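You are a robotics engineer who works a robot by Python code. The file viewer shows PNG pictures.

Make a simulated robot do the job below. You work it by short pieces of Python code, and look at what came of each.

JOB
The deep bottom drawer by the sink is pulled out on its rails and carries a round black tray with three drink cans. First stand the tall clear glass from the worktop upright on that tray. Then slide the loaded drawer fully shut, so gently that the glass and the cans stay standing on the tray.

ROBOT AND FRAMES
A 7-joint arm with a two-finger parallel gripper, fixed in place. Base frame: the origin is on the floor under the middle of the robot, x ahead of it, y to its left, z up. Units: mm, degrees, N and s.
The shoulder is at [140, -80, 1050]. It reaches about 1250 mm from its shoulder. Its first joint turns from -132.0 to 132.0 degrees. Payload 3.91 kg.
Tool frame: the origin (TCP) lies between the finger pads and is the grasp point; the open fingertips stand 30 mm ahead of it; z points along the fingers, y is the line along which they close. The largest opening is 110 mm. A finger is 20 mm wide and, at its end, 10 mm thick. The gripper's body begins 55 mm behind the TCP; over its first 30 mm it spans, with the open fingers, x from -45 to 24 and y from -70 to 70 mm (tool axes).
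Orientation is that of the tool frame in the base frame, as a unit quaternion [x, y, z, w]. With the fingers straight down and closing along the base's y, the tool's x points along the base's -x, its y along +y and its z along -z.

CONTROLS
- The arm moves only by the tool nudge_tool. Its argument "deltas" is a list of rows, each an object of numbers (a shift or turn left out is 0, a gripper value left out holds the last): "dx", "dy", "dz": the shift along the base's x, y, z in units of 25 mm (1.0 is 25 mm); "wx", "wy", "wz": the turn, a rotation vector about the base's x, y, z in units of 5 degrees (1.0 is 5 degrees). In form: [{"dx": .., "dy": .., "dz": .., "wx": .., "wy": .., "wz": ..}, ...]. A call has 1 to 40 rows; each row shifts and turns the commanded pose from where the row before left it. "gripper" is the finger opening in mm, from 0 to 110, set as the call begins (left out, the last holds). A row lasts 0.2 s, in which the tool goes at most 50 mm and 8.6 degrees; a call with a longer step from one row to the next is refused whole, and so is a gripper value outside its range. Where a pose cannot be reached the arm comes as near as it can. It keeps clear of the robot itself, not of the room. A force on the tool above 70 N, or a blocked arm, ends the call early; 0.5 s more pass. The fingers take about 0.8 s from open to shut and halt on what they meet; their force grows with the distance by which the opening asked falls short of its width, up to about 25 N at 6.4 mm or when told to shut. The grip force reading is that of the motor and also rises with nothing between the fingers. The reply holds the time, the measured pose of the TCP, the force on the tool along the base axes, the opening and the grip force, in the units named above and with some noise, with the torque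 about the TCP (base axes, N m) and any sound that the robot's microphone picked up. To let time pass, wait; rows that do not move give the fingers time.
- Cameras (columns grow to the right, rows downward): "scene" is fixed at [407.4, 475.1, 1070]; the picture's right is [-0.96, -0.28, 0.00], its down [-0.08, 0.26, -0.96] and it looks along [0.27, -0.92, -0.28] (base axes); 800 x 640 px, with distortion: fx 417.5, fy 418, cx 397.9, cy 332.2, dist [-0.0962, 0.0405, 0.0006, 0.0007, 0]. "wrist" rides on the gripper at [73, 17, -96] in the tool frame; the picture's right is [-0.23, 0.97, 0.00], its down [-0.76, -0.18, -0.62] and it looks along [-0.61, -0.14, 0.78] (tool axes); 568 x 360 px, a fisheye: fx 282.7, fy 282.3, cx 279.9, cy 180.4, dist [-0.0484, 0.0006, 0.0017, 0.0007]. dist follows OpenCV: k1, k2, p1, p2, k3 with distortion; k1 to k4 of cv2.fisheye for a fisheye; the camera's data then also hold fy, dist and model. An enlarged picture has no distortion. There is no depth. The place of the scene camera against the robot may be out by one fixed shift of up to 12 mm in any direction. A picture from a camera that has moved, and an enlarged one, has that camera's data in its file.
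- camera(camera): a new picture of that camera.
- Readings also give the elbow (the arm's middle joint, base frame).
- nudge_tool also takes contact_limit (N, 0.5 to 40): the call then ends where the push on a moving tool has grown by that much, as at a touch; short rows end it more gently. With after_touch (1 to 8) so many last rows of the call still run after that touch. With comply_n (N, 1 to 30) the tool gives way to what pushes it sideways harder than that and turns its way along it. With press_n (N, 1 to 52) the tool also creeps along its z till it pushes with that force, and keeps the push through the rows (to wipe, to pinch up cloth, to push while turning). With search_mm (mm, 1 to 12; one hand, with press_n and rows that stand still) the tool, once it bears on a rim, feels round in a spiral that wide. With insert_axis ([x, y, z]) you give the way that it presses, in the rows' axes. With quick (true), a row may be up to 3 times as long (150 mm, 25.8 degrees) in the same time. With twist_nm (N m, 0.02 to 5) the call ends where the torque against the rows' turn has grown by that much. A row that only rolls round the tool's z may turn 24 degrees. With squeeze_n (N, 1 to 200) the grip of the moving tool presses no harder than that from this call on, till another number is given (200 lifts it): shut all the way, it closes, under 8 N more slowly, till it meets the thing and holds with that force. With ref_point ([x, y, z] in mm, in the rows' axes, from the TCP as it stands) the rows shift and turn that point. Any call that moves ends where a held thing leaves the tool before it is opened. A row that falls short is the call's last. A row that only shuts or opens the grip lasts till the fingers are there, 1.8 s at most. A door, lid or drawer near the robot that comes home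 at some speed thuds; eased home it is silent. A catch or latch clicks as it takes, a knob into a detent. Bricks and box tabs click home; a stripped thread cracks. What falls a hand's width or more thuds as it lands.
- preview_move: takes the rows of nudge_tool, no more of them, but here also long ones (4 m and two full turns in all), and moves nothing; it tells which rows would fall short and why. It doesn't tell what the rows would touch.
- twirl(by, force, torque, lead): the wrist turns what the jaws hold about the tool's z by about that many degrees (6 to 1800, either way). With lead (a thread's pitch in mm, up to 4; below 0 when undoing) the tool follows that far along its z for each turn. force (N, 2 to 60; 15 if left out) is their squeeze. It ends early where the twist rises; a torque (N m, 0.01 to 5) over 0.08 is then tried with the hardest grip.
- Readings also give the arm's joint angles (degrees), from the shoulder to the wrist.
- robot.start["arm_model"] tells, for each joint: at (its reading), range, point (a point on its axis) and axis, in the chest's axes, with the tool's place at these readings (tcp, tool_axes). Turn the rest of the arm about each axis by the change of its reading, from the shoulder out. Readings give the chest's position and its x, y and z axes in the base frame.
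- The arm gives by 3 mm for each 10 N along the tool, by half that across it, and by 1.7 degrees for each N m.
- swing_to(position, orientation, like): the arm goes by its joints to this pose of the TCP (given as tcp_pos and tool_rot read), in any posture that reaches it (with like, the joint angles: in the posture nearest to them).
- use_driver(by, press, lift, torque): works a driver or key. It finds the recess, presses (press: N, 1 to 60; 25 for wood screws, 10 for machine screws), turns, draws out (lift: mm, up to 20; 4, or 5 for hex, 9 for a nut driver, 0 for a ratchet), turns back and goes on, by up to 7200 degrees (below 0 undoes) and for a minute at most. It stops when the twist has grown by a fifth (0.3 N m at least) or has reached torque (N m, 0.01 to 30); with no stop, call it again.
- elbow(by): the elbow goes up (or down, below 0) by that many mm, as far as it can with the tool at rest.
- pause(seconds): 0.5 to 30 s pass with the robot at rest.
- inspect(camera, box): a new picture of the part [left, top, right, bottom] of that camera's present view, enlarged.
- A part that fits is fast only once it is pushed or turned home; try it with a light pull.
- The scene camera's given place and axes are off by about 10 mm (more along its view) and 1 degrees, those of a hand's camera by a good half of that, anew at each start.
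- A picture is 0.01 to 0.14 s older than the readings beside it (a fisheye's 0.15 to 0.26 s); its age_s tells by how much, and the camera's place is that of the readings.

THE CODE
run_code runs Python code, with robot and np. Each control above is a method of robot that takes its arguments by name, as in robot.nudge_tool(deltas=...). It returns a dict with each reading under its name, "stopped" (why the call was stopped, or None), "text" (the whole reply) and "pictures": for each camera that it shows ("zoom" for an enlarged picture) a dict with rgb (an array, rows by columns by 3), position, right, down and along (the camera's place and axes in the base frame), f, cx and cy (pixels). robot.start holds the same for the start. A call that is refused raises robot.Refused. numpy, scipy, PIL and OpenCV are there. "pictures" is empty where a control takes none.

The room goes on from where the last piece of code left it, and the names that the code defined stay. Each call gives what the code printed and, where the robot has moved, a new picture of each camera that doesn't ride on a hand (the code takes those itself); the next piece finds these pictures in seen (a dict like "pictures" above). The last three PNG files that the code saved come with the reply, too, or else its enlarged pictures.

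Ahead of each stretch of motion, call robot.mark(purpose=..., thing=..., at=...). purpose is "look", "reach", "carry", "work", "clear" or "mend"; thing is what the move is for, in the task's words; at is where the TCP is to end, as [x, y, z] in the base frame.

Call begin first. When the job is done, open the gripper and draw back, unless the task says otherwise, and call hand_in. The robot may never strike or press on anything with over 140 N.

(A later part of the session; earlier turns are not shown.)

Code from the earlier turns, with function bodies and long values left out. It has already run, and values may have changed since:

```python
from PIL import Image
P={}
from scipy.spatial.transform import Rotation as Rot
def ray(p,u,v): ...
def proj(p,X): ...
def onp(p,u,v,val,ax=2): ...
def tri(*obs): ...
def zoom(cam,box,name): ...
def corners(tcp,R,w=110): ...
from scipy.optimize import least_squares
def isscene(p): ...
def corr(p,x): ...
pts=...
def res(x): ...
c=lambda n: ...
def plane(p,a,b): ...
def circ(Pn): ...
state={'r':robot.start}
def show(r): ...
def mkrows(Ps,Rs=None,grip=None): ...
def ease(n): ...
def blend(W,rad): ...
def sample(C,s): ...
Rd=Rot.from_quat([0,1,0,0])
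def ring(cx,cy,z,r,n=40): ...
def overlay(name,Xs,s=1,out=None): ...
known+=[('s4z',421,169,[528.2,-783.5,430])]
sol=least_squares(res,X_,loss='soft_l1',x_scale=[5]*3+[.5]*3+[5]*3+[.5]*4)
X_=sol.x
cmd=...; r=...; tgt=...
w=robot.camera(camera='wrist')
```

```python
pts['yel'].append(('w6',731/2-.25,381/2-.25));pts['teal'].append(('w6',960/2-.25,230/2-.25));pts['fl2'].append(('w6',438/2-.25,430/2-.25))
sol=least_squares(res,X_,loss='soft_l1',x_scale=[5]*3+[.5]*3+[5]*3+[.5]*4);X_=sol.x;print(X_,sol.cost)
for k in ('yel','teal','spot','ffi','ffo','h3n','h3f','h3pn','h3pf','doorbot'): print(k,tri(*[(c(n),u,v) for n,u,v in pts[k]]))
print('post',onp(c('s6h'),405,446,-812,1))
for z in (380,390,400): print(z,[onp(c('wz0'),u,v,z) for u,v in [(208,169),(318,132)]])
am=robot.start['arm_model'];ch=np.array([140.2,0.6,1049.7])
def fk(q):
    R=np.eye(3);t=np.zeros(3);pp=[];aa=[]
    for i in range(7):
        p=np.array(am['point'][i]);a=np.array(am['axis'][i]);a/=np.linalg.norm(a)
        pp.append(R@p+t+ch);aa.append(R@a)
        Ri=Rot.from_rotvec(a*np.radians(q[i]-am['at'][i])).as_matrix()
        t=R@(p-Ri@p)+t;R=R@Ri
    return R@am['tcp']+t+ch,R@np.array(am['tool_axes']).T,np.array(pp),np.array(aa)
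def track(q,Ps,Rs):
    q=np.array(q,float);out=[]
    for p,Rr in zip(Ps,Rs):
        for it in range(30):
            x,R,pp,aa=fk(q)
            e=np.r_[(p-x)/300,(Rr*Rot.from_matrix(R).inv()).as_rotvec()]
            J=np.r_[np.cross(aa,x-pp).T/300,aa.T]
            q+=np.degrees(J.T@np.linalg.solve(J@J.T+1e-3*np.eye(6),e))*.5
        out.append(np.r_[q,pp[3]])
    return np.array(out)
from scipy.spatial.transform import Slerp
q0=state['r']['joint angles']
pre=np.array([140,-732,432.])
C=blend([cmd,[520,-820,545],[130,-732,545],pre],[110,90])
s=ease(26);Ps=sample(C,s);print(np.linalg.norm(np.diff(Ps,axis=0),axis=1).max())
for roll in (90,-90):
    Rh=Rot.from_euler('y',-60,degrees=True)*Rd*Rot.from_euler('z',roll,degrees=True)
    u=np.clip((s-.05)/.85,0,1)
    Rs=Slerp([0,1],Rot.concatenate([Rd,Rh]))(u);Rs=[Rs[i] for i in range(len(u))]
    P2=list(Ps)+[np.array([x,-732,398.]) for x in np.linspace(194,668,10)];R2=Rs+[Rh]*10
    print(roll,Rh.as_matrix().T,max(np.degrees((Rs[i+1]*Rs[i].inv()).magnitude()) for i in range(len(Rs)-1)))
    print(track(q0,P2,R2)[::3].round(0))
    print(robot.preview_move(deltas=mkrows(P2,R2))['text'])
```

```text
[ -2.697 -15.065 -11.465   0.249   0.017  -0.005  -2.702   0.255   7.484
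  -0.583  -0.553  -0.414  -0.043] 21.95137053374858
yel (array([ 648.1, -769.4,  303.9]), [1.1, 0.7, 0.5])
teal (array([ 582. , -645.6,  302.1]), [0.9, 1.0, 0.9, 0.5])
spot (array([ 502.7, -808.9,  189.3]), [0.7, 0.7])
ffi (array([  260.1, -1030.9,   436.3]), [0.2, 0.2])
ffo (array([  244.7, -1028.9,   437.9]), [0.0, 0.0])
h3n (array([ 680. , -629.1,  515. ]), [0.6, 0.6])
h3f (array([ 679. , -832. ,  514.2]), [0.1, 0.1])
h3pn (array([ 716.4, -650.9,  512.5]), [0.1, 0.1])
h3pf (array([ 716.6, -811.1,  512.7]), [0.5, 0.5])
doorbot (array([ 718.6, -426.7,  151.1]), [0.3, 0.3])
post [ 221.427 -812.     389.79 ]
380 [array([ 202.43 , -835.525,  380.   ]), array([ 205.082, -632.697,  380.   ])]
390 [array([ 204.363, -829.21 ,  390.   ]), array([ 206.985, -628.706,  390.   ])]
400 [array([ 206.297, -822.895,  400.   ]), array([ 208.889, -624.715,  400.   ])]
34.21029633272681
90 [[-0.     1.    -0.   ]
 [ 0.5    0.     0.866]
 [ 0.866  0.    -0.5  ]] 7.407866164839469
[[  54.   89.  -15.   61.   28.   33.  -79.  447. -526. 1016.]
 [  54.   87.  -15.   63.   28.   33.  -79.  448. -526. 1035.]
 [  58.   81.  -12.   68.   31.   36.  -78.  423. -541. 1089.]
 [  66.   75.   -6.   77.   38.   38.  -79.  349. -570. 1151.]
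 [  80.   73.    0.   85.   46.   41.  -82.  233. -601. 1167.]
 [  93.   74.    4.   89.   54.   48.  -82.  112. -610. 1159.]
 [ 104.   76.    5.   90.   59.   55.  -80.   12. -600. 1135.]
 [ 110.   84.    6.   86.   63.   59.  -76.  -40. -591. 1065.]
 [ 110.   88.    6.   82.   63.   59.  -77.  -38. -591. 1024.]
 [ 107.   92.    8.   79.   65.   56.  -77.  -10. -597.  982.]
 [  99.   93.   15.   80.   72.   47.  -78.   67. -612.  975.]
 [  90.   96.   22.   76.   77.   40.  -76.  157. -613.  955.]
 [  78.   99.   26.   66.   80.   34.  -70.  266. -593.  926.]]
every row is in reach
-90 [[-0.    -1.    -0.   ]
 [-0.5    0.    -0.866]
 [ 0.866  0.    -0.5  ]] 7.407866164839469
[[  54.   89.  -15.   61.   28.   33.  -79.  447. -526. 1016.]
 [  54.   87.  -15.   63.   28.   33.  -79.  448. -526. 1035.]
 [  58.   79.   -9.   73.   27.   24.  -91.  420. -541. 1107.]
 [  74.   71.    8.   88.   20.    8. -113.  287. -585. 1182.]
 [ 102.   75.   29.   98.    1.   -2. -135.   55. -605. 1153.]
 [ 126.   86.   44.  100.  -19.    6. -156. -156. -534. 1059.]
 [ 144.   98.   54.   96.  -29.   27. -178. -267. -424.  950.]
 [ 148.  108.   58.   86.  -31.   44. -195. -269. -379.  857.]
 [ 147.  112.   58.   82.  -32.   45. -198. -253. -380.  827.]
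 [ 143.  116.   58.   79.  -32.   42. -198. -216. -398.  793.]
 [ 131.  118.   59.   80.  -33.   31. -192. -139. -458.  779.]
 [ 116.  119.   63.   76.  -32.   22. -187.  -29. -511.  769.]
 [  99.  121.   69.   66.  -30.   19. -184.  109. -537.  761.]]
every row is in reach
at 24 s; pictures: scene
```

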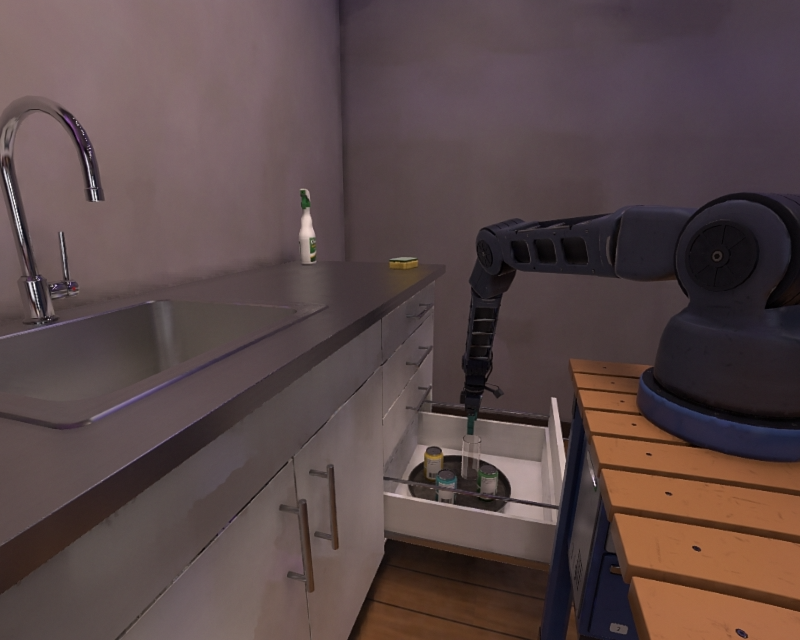

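```python
Rh=Rot.from_euler('y',-60,degrees=True)*Rd*Rot.from_euler('z',90,degrees=True)
tz=Rh.as_matrix()[:,2]
bar=np.array([207,-730,390.])
robot.mark(purpose='reach',thing='handle of the bottom drawer',at=(bar-15*tz).round(0).tolist())
pre=bar-72*tz
C=blend([cmd,[520,-820,545],[135,-730,545],pre],[110,90])
s=ease(24);Ps=sample(C,s);u=np.clip((s-.05)/.85,0,1)
Rs=Slerp([0,1],Rot.concatenate([Rd,Rh]))(u);Rs=[Rs[i] for i in range(len(u))]
body=np.array([[x,y,z] for x in(-45,24) for y in(-70,70) for z in(-55,-85)]+[[x,y,30] for x in(-10,10) for y in (-32,32)]+[[73+a,17+b,-96+cc] for a in(-20,20) for b in(-20,20) for cc in (-20,20)])
def boxd(X,lo,hi): return np.linalg.norm(np.maximum(0,np.maximum(np.array(lo)-X,X-np.array(hi))),axis=1).min()
print([round(min(boxd(p+R.apply(body),[243,-1031,150],[262,-430,440]),boxd(p+R.apply(body),[199,-832,382],[245,-628,398]))) for p,R in zip(Ps,Rs)])
rows=mkrows(Ps,Rs);pv=robot.preview_move(deltas=rows)['text'];print(pv)
if 'every row' in pv:
    r=robot.nudge_tool(deltas=rows,gripper=40);show(r);cmd=pre
w=robot.camera(camera='wrist');P['w7']=w['pictures']['wrist']
ys=np.linspace(-831,-629,30)
overlay('w7',np.r_[np.c_[np.full(30,207),ys,np.full(30,390)],np.c_[np.full(30,244.7),ys,np.full(30,438)]],2)
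```

```text
[180, 181, 183, 186, 190, 192, 194, 192, 185, 172, 144, 115, 87, 67, 60, 63, 73, 83, 79, 64, 53, 47, 45, 45, 43]
every row is in reach
{'stopped': None, 'clock': 29.1, 'tcp_pos': [143.9, -730.3, 427.8], 'tool_rot': [0.614, 0.612, 0.355, 0.351], 'wrist_force': [0.1, -0.2, 0.4], 'torque': [0.0, -0.01, -0.03], 'grip_width': 39.9, 'gripper_force': 0.1, 'joint angles': [109.0, 89.3, 5.2, 80.8, 64.0, 59.0, -76.9], 'elbow': [-31.8, -590.9, 1009.7]}
  > joints allow a turn about the tool's z of: [250.0, -110.0]
at 29 s; pictures: scene, w7.png
```

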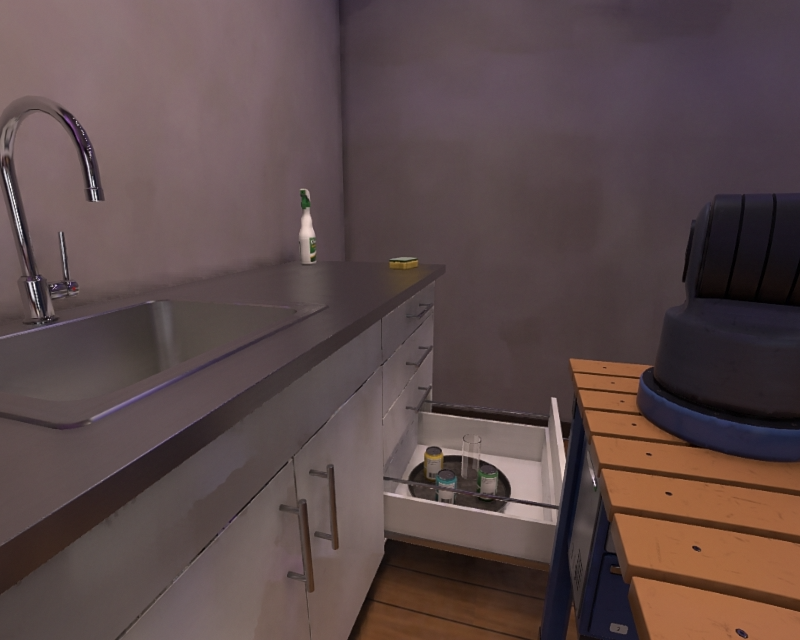

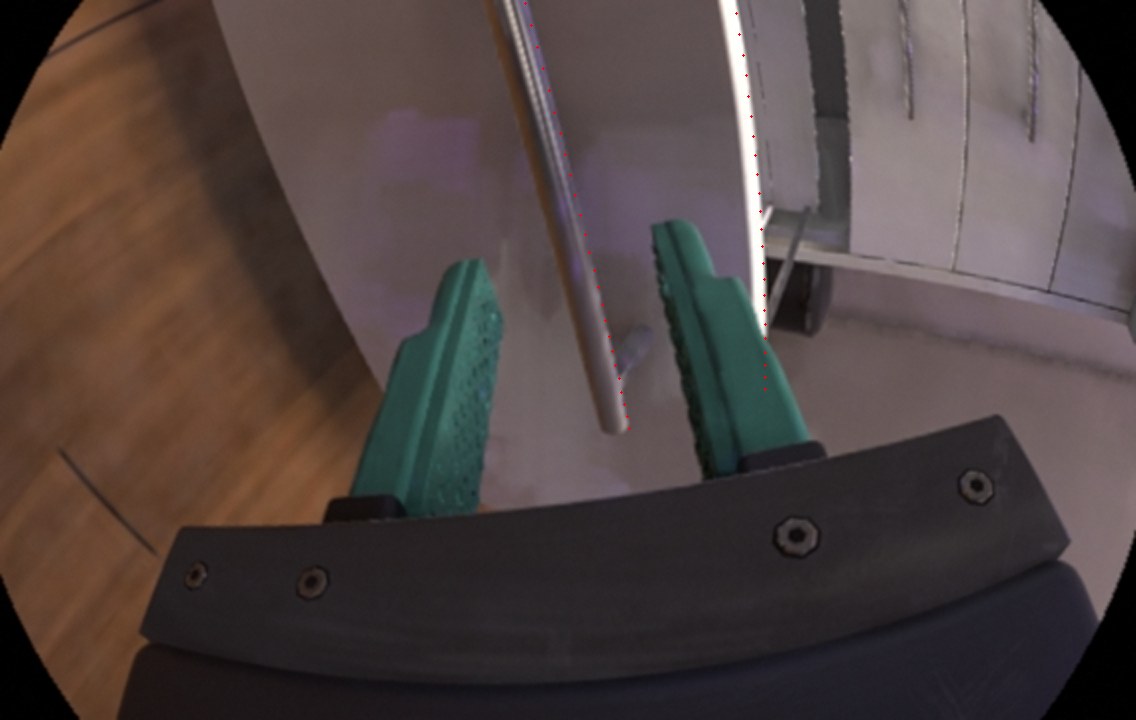

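```python
zoom('wrist',[200,0,440,240],'w7z')
zoom('wrist',[360,40,500,180],'w7c')
h=lambda u,v:(u/2-.25,v/2-.25)
n1,k1=plane(c('w7'),h(505,0),h(613,425));n2,k2=plane(c('wz0'),(208,169),(318,132))
for y in (-650,-730,-820): print('bar',np.linalg.solve(np.array([n1,n2,[0,1,0]]),[k1,k2,y]))
n1,k1=plane(c('w7'),h(719,0),h(753,300));n2,k2=plane(c('wz0'),(106,235),(439,120))
for y in (-650,-730,-820): print('edge',np.linalg.solve(np.array([n1,n2,[0,1,0]]),[k1,k2,y]))
print(tri((c('w7'),*h(614,428)),(c('wz0'),208,169)))
```

```text
w7z (568, 568, 3) {'position': array([  68.8, -657.2,  488.9]), 'right': array([ 0.487, -0.23 ,  0.843]), 'down': array([-0.629, -0.762,  0.156]), 'along': array([ 0.606, -0.606, -0.516]), 'f': 487.8, 'cx': 171.6, 'cy': 447.2, 'age_s': 0.195}
w7c (568, 568, 3) {'position': array([  68.8, -657.2,  488.9]), 'right': array([ 0.487, -0.23 ,  0.843]), 'down': array([-0.629, -0.762,  0.156]), 'along': array([ 0.606, -0.606, -0.516]), 'f': 614.4, 'cx': -179.7, 'cy': 523.0, 'age_s': 0.195}
bar [ 205.741 -650.     384.782]
bar [ 204.692 -730.     384.769]
bar [ 203.513 -820.     384.753]
edge [ 244.298 -650.     433.605]
edge [ 244.242 -730.     433.591]
edge [ 244.178 -820.     433.575]
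(array([ 204. , -831.4,  384.6]), [1.2, 1.2])
at 29 s; pictures: w7z.png, w7c.png
```

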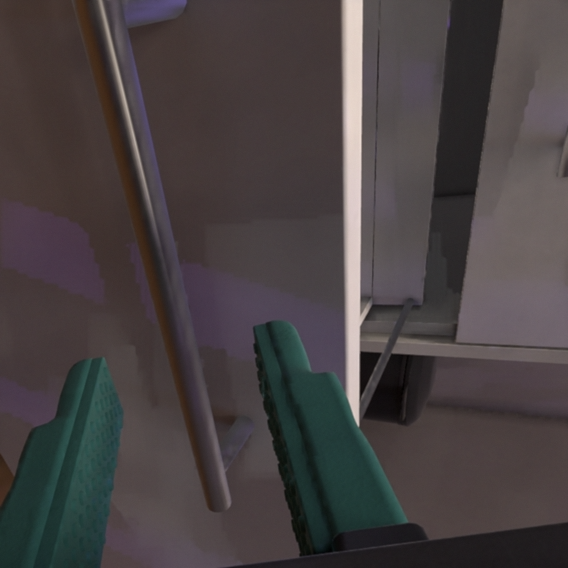

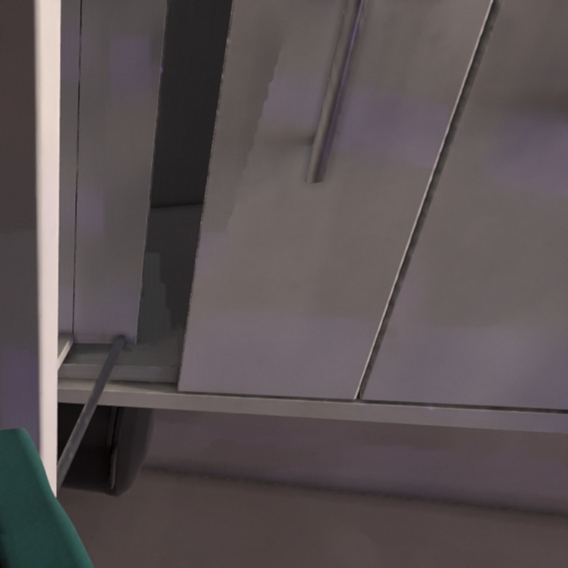

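```python
print('opening top',onp(c('w7c'),179,390,717,0))
bar=np.array([205.5,-730,384.3])
tgt=bar-15*tz
robot.mark(purpose='reach',thing='handle of the bottom drawer',at=tgt.round(0).tolist())
r=robot.nudge_tool(deltas=mkrows(sample(np.array([cmd,tgt]),ease(6))));show(r);cmd=tgt
w=robot.camera(camera='wrist');P['w8']=w['pictures']['wrist']
B=np.c_[np.full(30,205.5),ys,np.full(30,384.8)]
overlay('w8',B,2)
if r['stopped'] is None and np.linalg.norm(r['wrist_force'])<3:
    r=robot.nudge_tool(deltas=[dict(dx=0)],gripper=0,squeeze_n=200);show(r)
w=robot.camera(camera='wrist');P['w9']=w['pictures']['wrist']
overlay('w9',B,2)
zoom('scene',[370,380,590,580],'s9z');
```

```text
opening top [  717.    -1028.529   438.519]
{'stopped': None, 'clock': 30.6, 'tcp_pos': [192.6, -729.3, 391.2], 'tool_rot': [0.613, 0.612, 0.354, 0.352], 'wrist_force': [-0.6, 0.1, 0.1], 'torque': [-0.01, 0.0, -0.05], 'grip_width': 39.9, 'gripper_force': 0.0, 'joint angles': [106.6, 92.9, 7.3, 78.3, 65.7, 56.3, -77.2], 'elbow': [-6.6, -596.2, 978.3]}
  > joints allow a turn about the tool's z of: [250.0, -120.0]
{'stopped': None, 'clock': 31.3, 'tcp_pos': [195.7, -730.2, 395.2], 'tool_rot': [0.611, 0.611, 0.356, 0.355], 'wrist_force': [5.0, 2.0, 13.0], 'torque': [-0.04, 0.03, 0.0], 'grip_width': 11.8, 'gripper_force': 25.3, 'joint angles': [106.6, 92.8, 7.4, 78.5, 65.7, 56.4, -77.3], 'elbow': [-7.9, -596.8, 981.1]}
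  > mean force: [1.58, 1.03, 4.5]
  > joints allow a turn about the tool's z of: [250.0, -120.0]
s9z (640, 800, 3) {'position': array([ 407.4,  475.1, 1070. ]), 'right': array([-0.959, -0.284,  0.   ]), 'down': array([-0.079,  0.265, -0.961]), 'along': array([ 0.273, -0.921, -0.276]), 'f': 1269.4, 'cx': 139.1, 'cy': -145.5, 'age_s': 0.101}
at 31 s; pictures: scene, w8.png, w9.png, s9z.png
```

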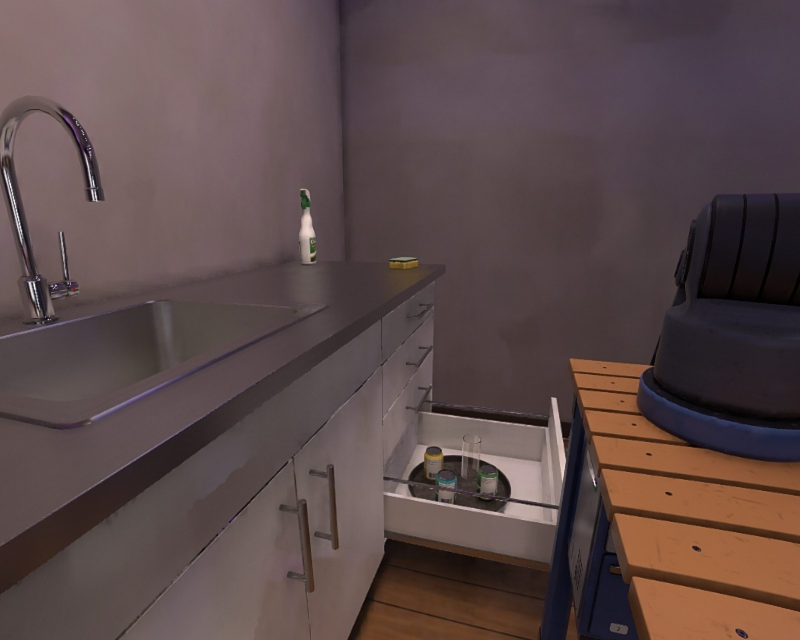

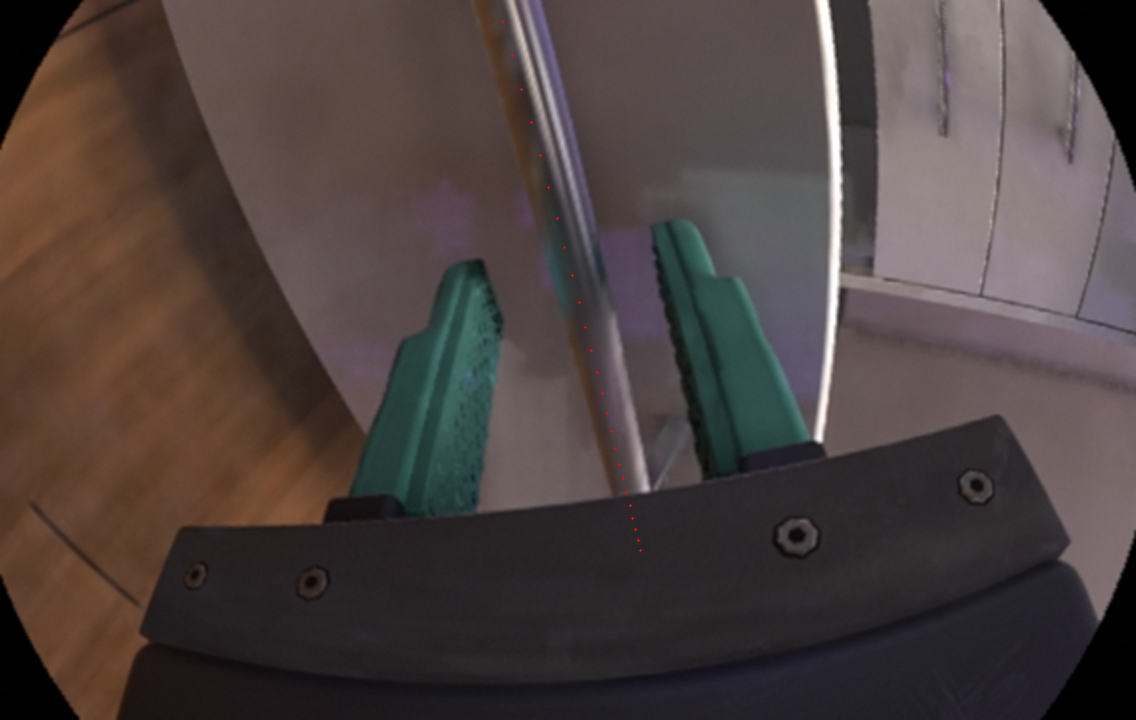

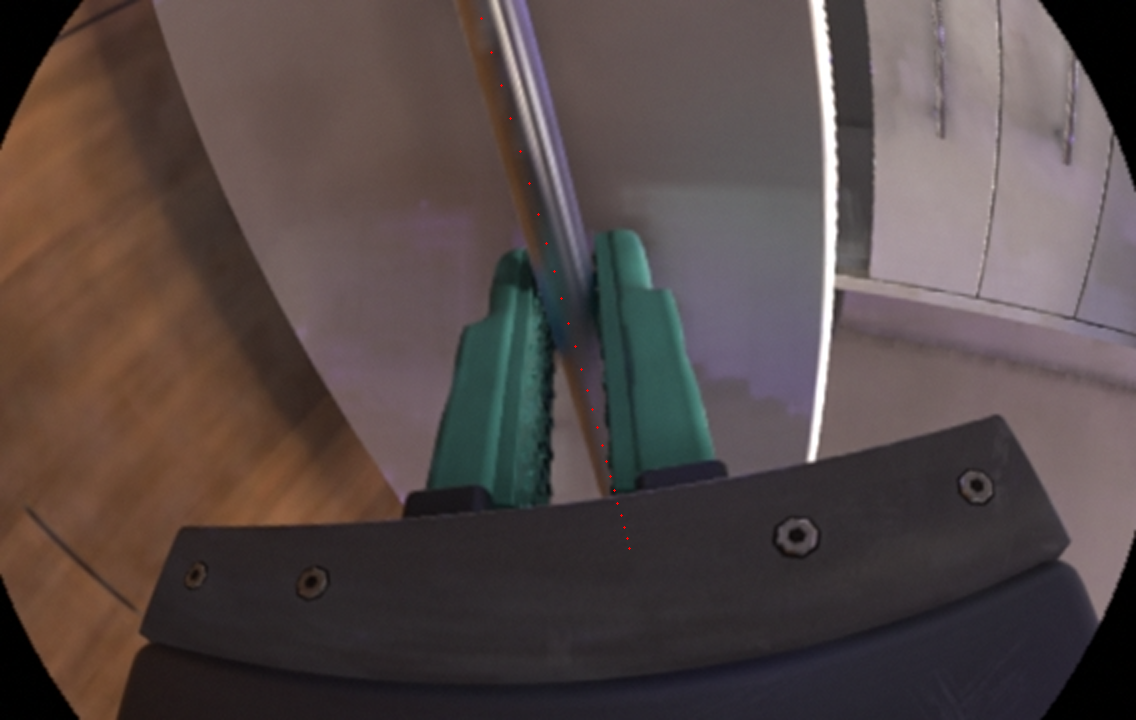

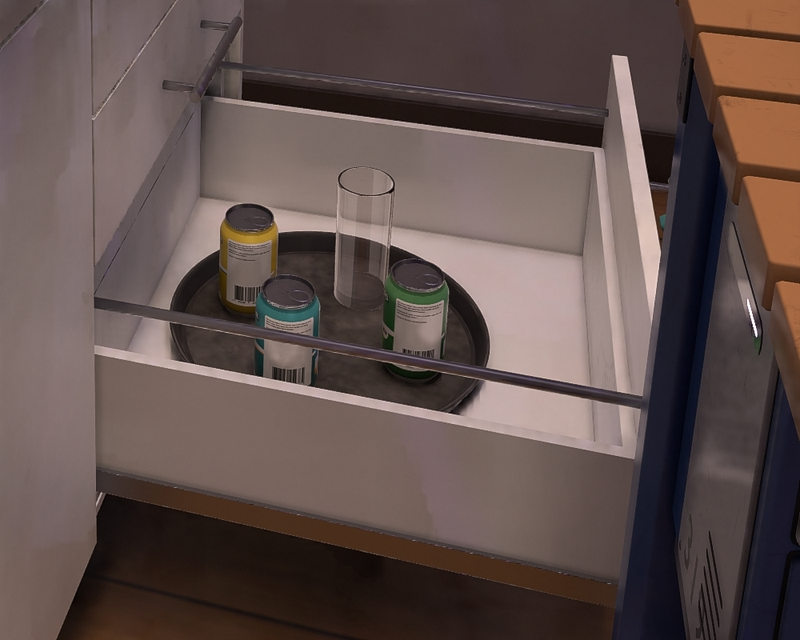

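```python
robot.mark(purpose='work',thing='loaded bottom drawer',at=[668,-730,396])
n=40
v=np.ones(n);k=10
ramp=(1-np.cos(np.pi*(np.arange(k)+.7)/(k+.4)))/2
v[:k]=ramp;v[-k:]=ramp[::-1];v*=440/v.sum();print(v.max()*5)
rows=[dict(dx=float(a/25)) for a in v]
for i in range(3): rows[i]['dz']=4.2/3/25
r=robot.nudge_tool(deltas=rows);show(r);cmd=cmd+[440,0,4.2];print(cmd)
w=robot.camera(camera='wrist');P['w10']=w['pictures']['wrist'];Image.fromarray(P['w10']['rgb']).resize((1136,720),Image.LANCZOS).save('w10.png')
zoom('scene',[350,370,500,550],'s10z');
```

```text
73.33333333333333
{'stopped': None, 'clock': 39.4, 'tcp_pos': [630.3, -729.7, 393.7], 'tool_rot': [0.614, 0.612, 0.352, 0.352], 'wrist_force': [-5.2, 1.4, -2.4], 'torque': [-0.31, 0.08, -0.08], 'grip_width': 11.7, 'gripper_force': 25.4, 'joint angles': [81.2, 98.2, 25.2, 69.0, 80.2, 35.2, -72.5], 'elbow': [242.5, -601.3, 933.2]}
  > joints allow a turn about the tool's z of: [240.0, -160.0]
[ 632.51 -730.    396.  ]
s10z (640, 800, 3) {'position': array([ 407.4,  475.1, 1070. ]), 'right': array([-0.959, -0.284,  0.   ]), 'down': array([-0.079,  0.265, -0.961]), 'along': array([ 0.273, -0.921, -0.276]), 'f': 1437.4, 'cx': 304.1, 'cy': -130.3, 'age_s': 0.101}
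at 39 s; pictures: scene, w10.png, s10z.png
```

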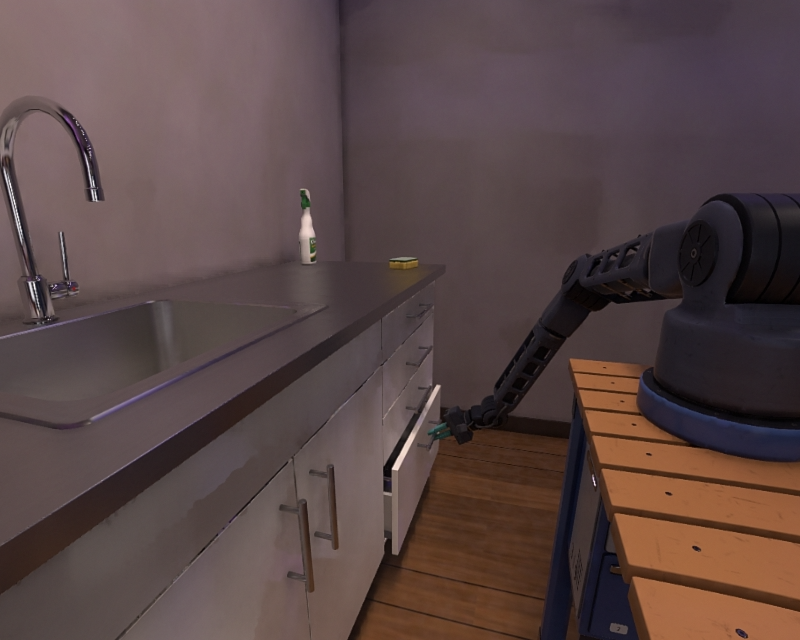

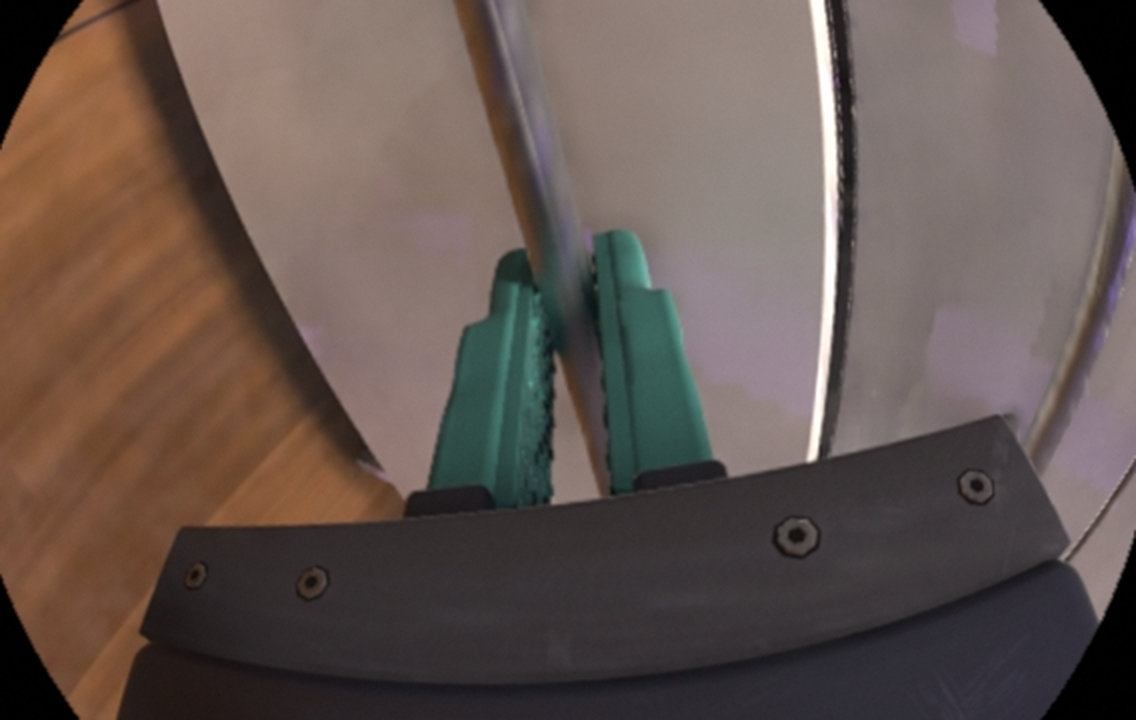

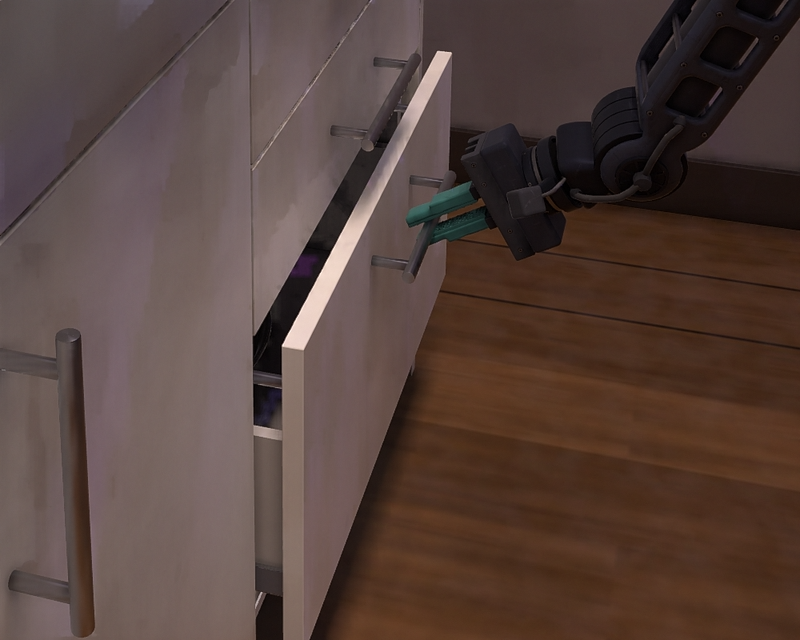

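```python
print(onp(c('s10z'),303,350,-429,1),onp(c('s10z'),253,330,-429,1))
v=[1.5,3,4,4,4,4,3.5,3,2.5]+[2]*12
r=robot.nudge_tool(deltas=[dict(dx=a/25) for a in v],contact_limit=10);show(r)
w=robot.camera(camera='wrist');P['w11']=w['pictures']['wrist'];Image.fromarray(P['w11']['rgb']).resize((1136,720),Image.LANCZOS).save('w11.png')
zoom('scene',[350,370,500,550],'s11z');
```

```text
[ 678.684 -429.     439.828] [ 718.579 -429.     449.66 ]
{'stopped': "stopped in row 17: the force on the tool changed by as much as was asked; the commanded pose now lies on the row's line, as far along as the tool got", 'clock': 43.2, 'tcp_pos': [669.7, -729.7, 394.5], 'tool_rot': [0.614, 0.612, 0.353, 0.353], 'wrist_force': [-1.0, 0.2, -2.0], 'torque': [-0.24, 0.08, -0.16], 'grip_width': 11.7, 'gripper_force': 25.5, 'joint angles': [77.7, 98.9, 25.5, 65.7, 81.1, 34.6, -70.4], 'elbow': [269.9, -591.7, 926.3]}
  > joints allow a turn about the tool's z of: [240.0, -160.0]
  > heard: click
  > stopped in row 17: the force on the tool changed by as much as was asked; the commanded pose now lies on the row's line, as far along as the tool got
s11z (640, 800, 3) {'position': array([ 407.4,  475.1, 1070. ]), 'right': array([-0.959, -0.284,  0.   ]), 'down': array([-0.079,  0.265, -0.961]), 'along': array([ 0.273, -0.921, -0.276]), 'f': 1437.4, 'cx': 304.1, 'cy': -130.3, 'age_s': 0.106}
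at 43 s; pictures: scene, w11.png, s11z.png
```

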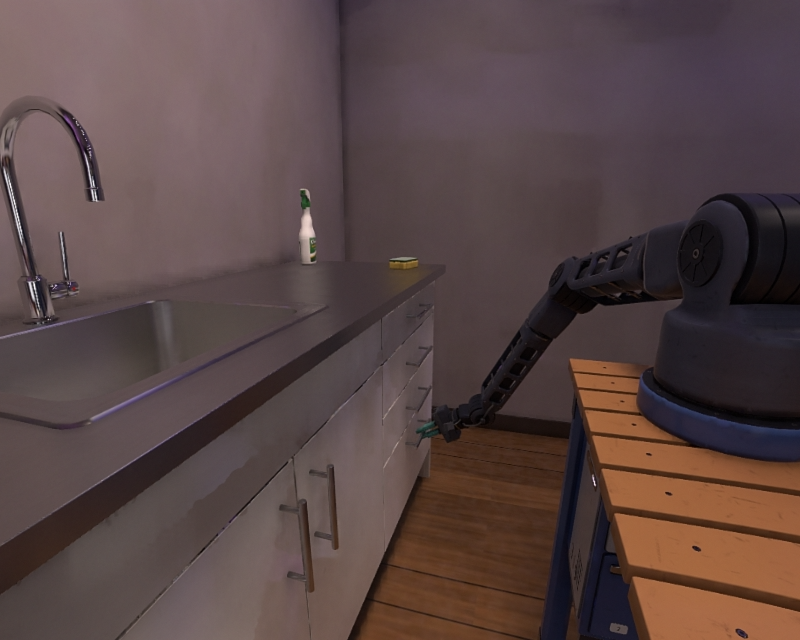

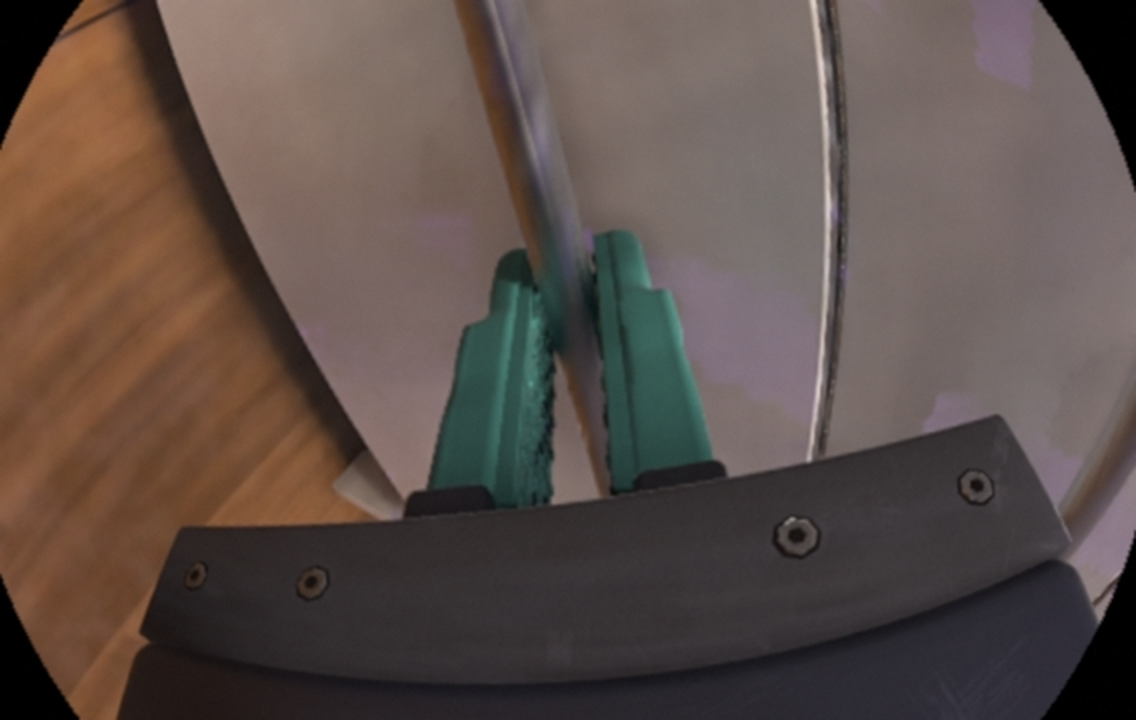

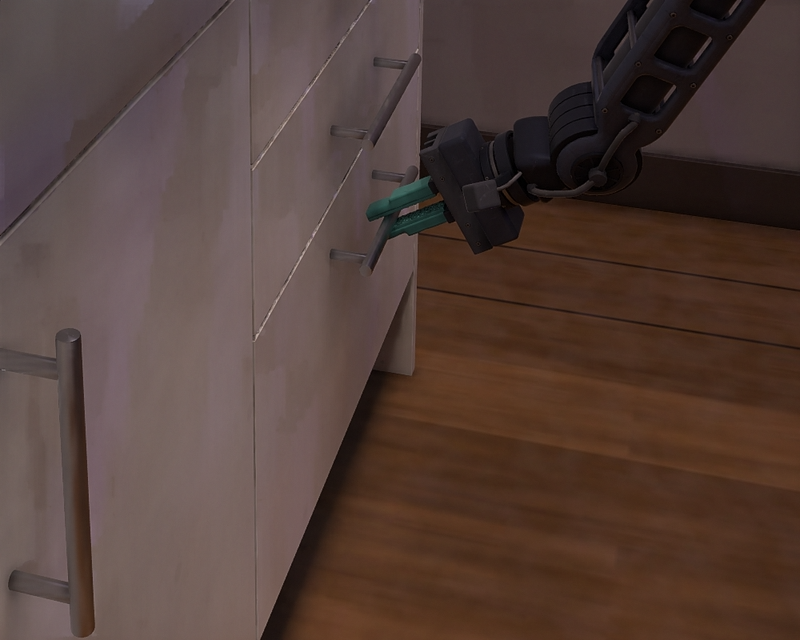

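```python
for nm,(u,v),y in [('upper post',(333,131),-651),('lower post',(332,254),-651),('upper far',(375,62),-811),('lower far',(373,174),-811)]: print(nm,onp(c('s11z'),u,v,y,1))
zoom('scene',[365,420,425,490],'s12z');
```

```text
upper post [ 716.58  -651.     512.451]
lower post [ 716.81  -651.     388.632]
upper far [ 717.147 -811.     512.675]
lower far [ 717.522 -811.     389.071]
s12z (640, 800, 3) {'position': array([ 407.4,  475.1, 1070. ]), 'right': array([-0.959, -0.284,  0.   ]), 'down': array([-0.079,  0.265, -0.961]), 'along': array([ 0.273, -0.921, -0.276]), 'f': 3731.3, 'cx': 426.4, 'cy': -787.2, 'age_s': 0.106}
at 43 s; pictures: s12z.png
```

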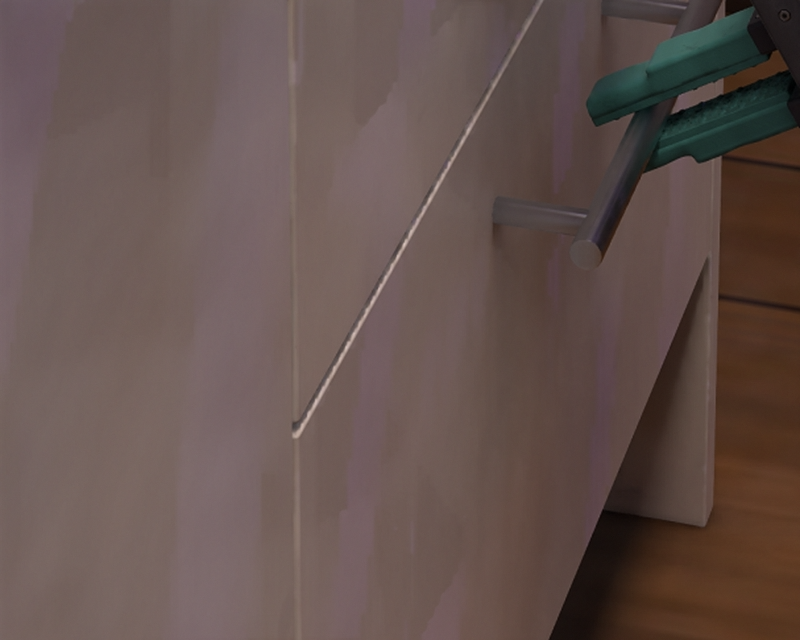

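```python
p=np.array(state['r']['tcp_pos']);tgt=p-170*tz
robot.mark(purpose='clear',thing='handle of the bottom drawer',at=tgt.round(0).tolist())
r=robot.nudge_tool(deltas=[dict(dx=0)],gripper=36);show(r)
if r['grip_width']>30:
    mid=p-55*tz
    r=robot.nudge_tool(deltas=mkrows(sample(np.array([p,mid]),ease(4))));show(r)
    if r['stopped'] is None:
        r=robot.nudge_tool(deltas=mkrows(sample(np.array([mid,tgt]),ease(5))),gripper=110);show(r)
zoom('scene',[350,370,500,550],'s13z');
w=robot.camera(camera='wrist');Image.fromarray(w['pictures']['wrist']['rgb']).resize((1136,720),Image.LANCZOS).save('w13.png')
```

```text
{'stopped': None, 'clock': 44.0, 'tcp_pos': [669.8, -729.0, 396.5], 'tool_rot': [0.614, 0.612, 0.353, 0.353], 'wrist_force': [0.6, 0.1, -1.2], 'torque': [0.02, -0.01, -0.01], 'grip_width': 35.7, 'gripper_force': 0.1, 'joint angles': [77.8, 98.9, 25.5, 65.8, 81.1, 34.6, -70.4], 'elbow': [270.2, -592.4, 928.6]}
  > mean force: [-0.23, -0.32, -1.1]
  > joints allow a turn about the tool's z of: [240.0, -160.0]
{'stopped': None, 'clock': 45.3, 'tcp_pos': [622.5, -728.7, 423.9], 'tool_rot': [0.614, 0.612, 0.353, 0.353], 'wrist_force': [-0.3, 0.4, -0.5], 'torque': [0.01, 0.01, -0.02], 'grip_width': 35.7, 'gripper_force': 0.0, 'joint angles': [82.5, 95.0, 25.3, 73.3, 81.6, 34.8, -74.1], 'elbow': [228.2, -611.2, 960.1]}
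  > joints allow a turn about the tool's z of: [240.0, -100.0]
{'stopped': None, 'clock': 46.9, 'tcp_pos': [523.0, -728.3, 483.4], 'tool_rot': [0.613, 0.612, 0.352, 0.353], 'wrist_force': [-0.3, -0.6, 0.4], 'torque': [-0.03, 0.02, 0.01], 'grip_width': 109.7, 'gripper_force': 0.2, 'joint angles': [90.8, 87.3, 23.6, 85.7, 80.7, 36.9, -78.0], 'elbow': [148.5, -622.0, 1034.1]}
  > joints allow a turn about the tool's z of: [250.0, -190.0]
s13z (640, 800, 3) {'position': array([ 407.4,  475.1, 1070. ]), 'right': array([-0.959, -0.284,  0.   ]), 'down': array([-0.079,  0.265, -0.961]), 'along': array([ 0.273, -0.921, -0.276]), 'f': 1437.4, 'cx': 304.1, 'cy': -130.3, 'age_s': 0.121}
at 47 s; pictures: scene, s13z.png, w13.png
```

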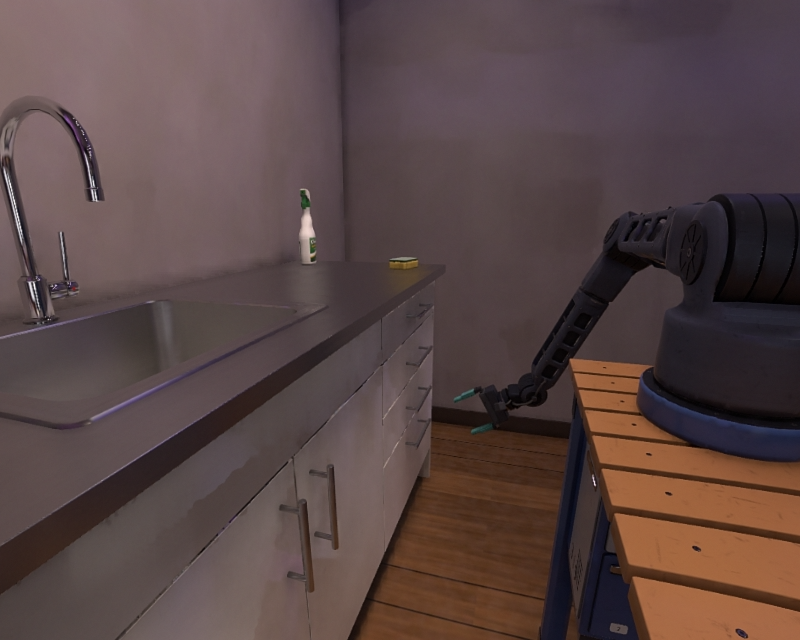

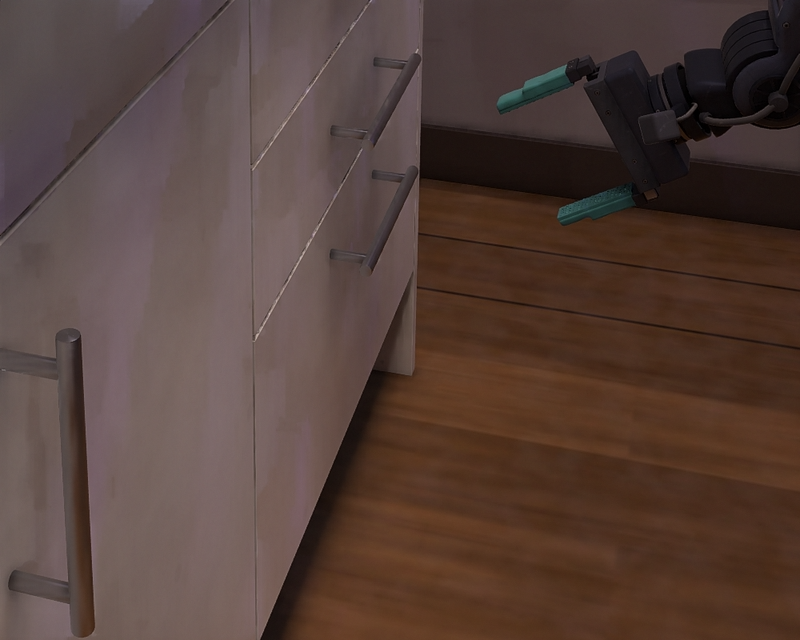

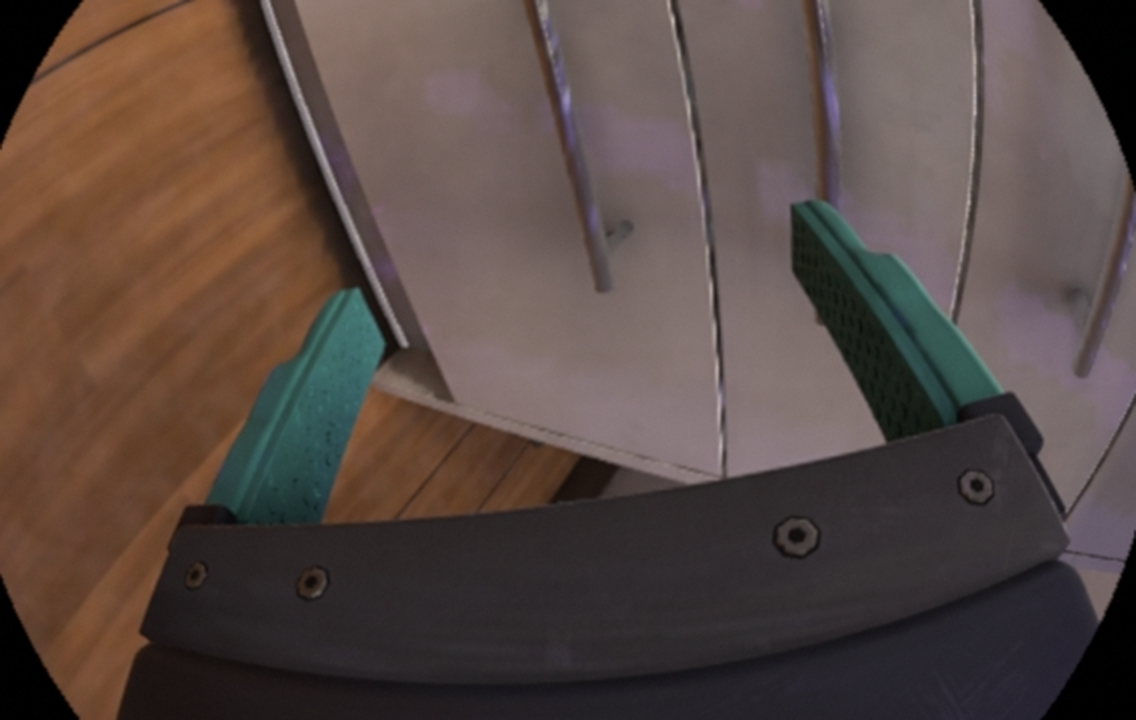

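Request:
hand_in()

```text
Handed in.
```

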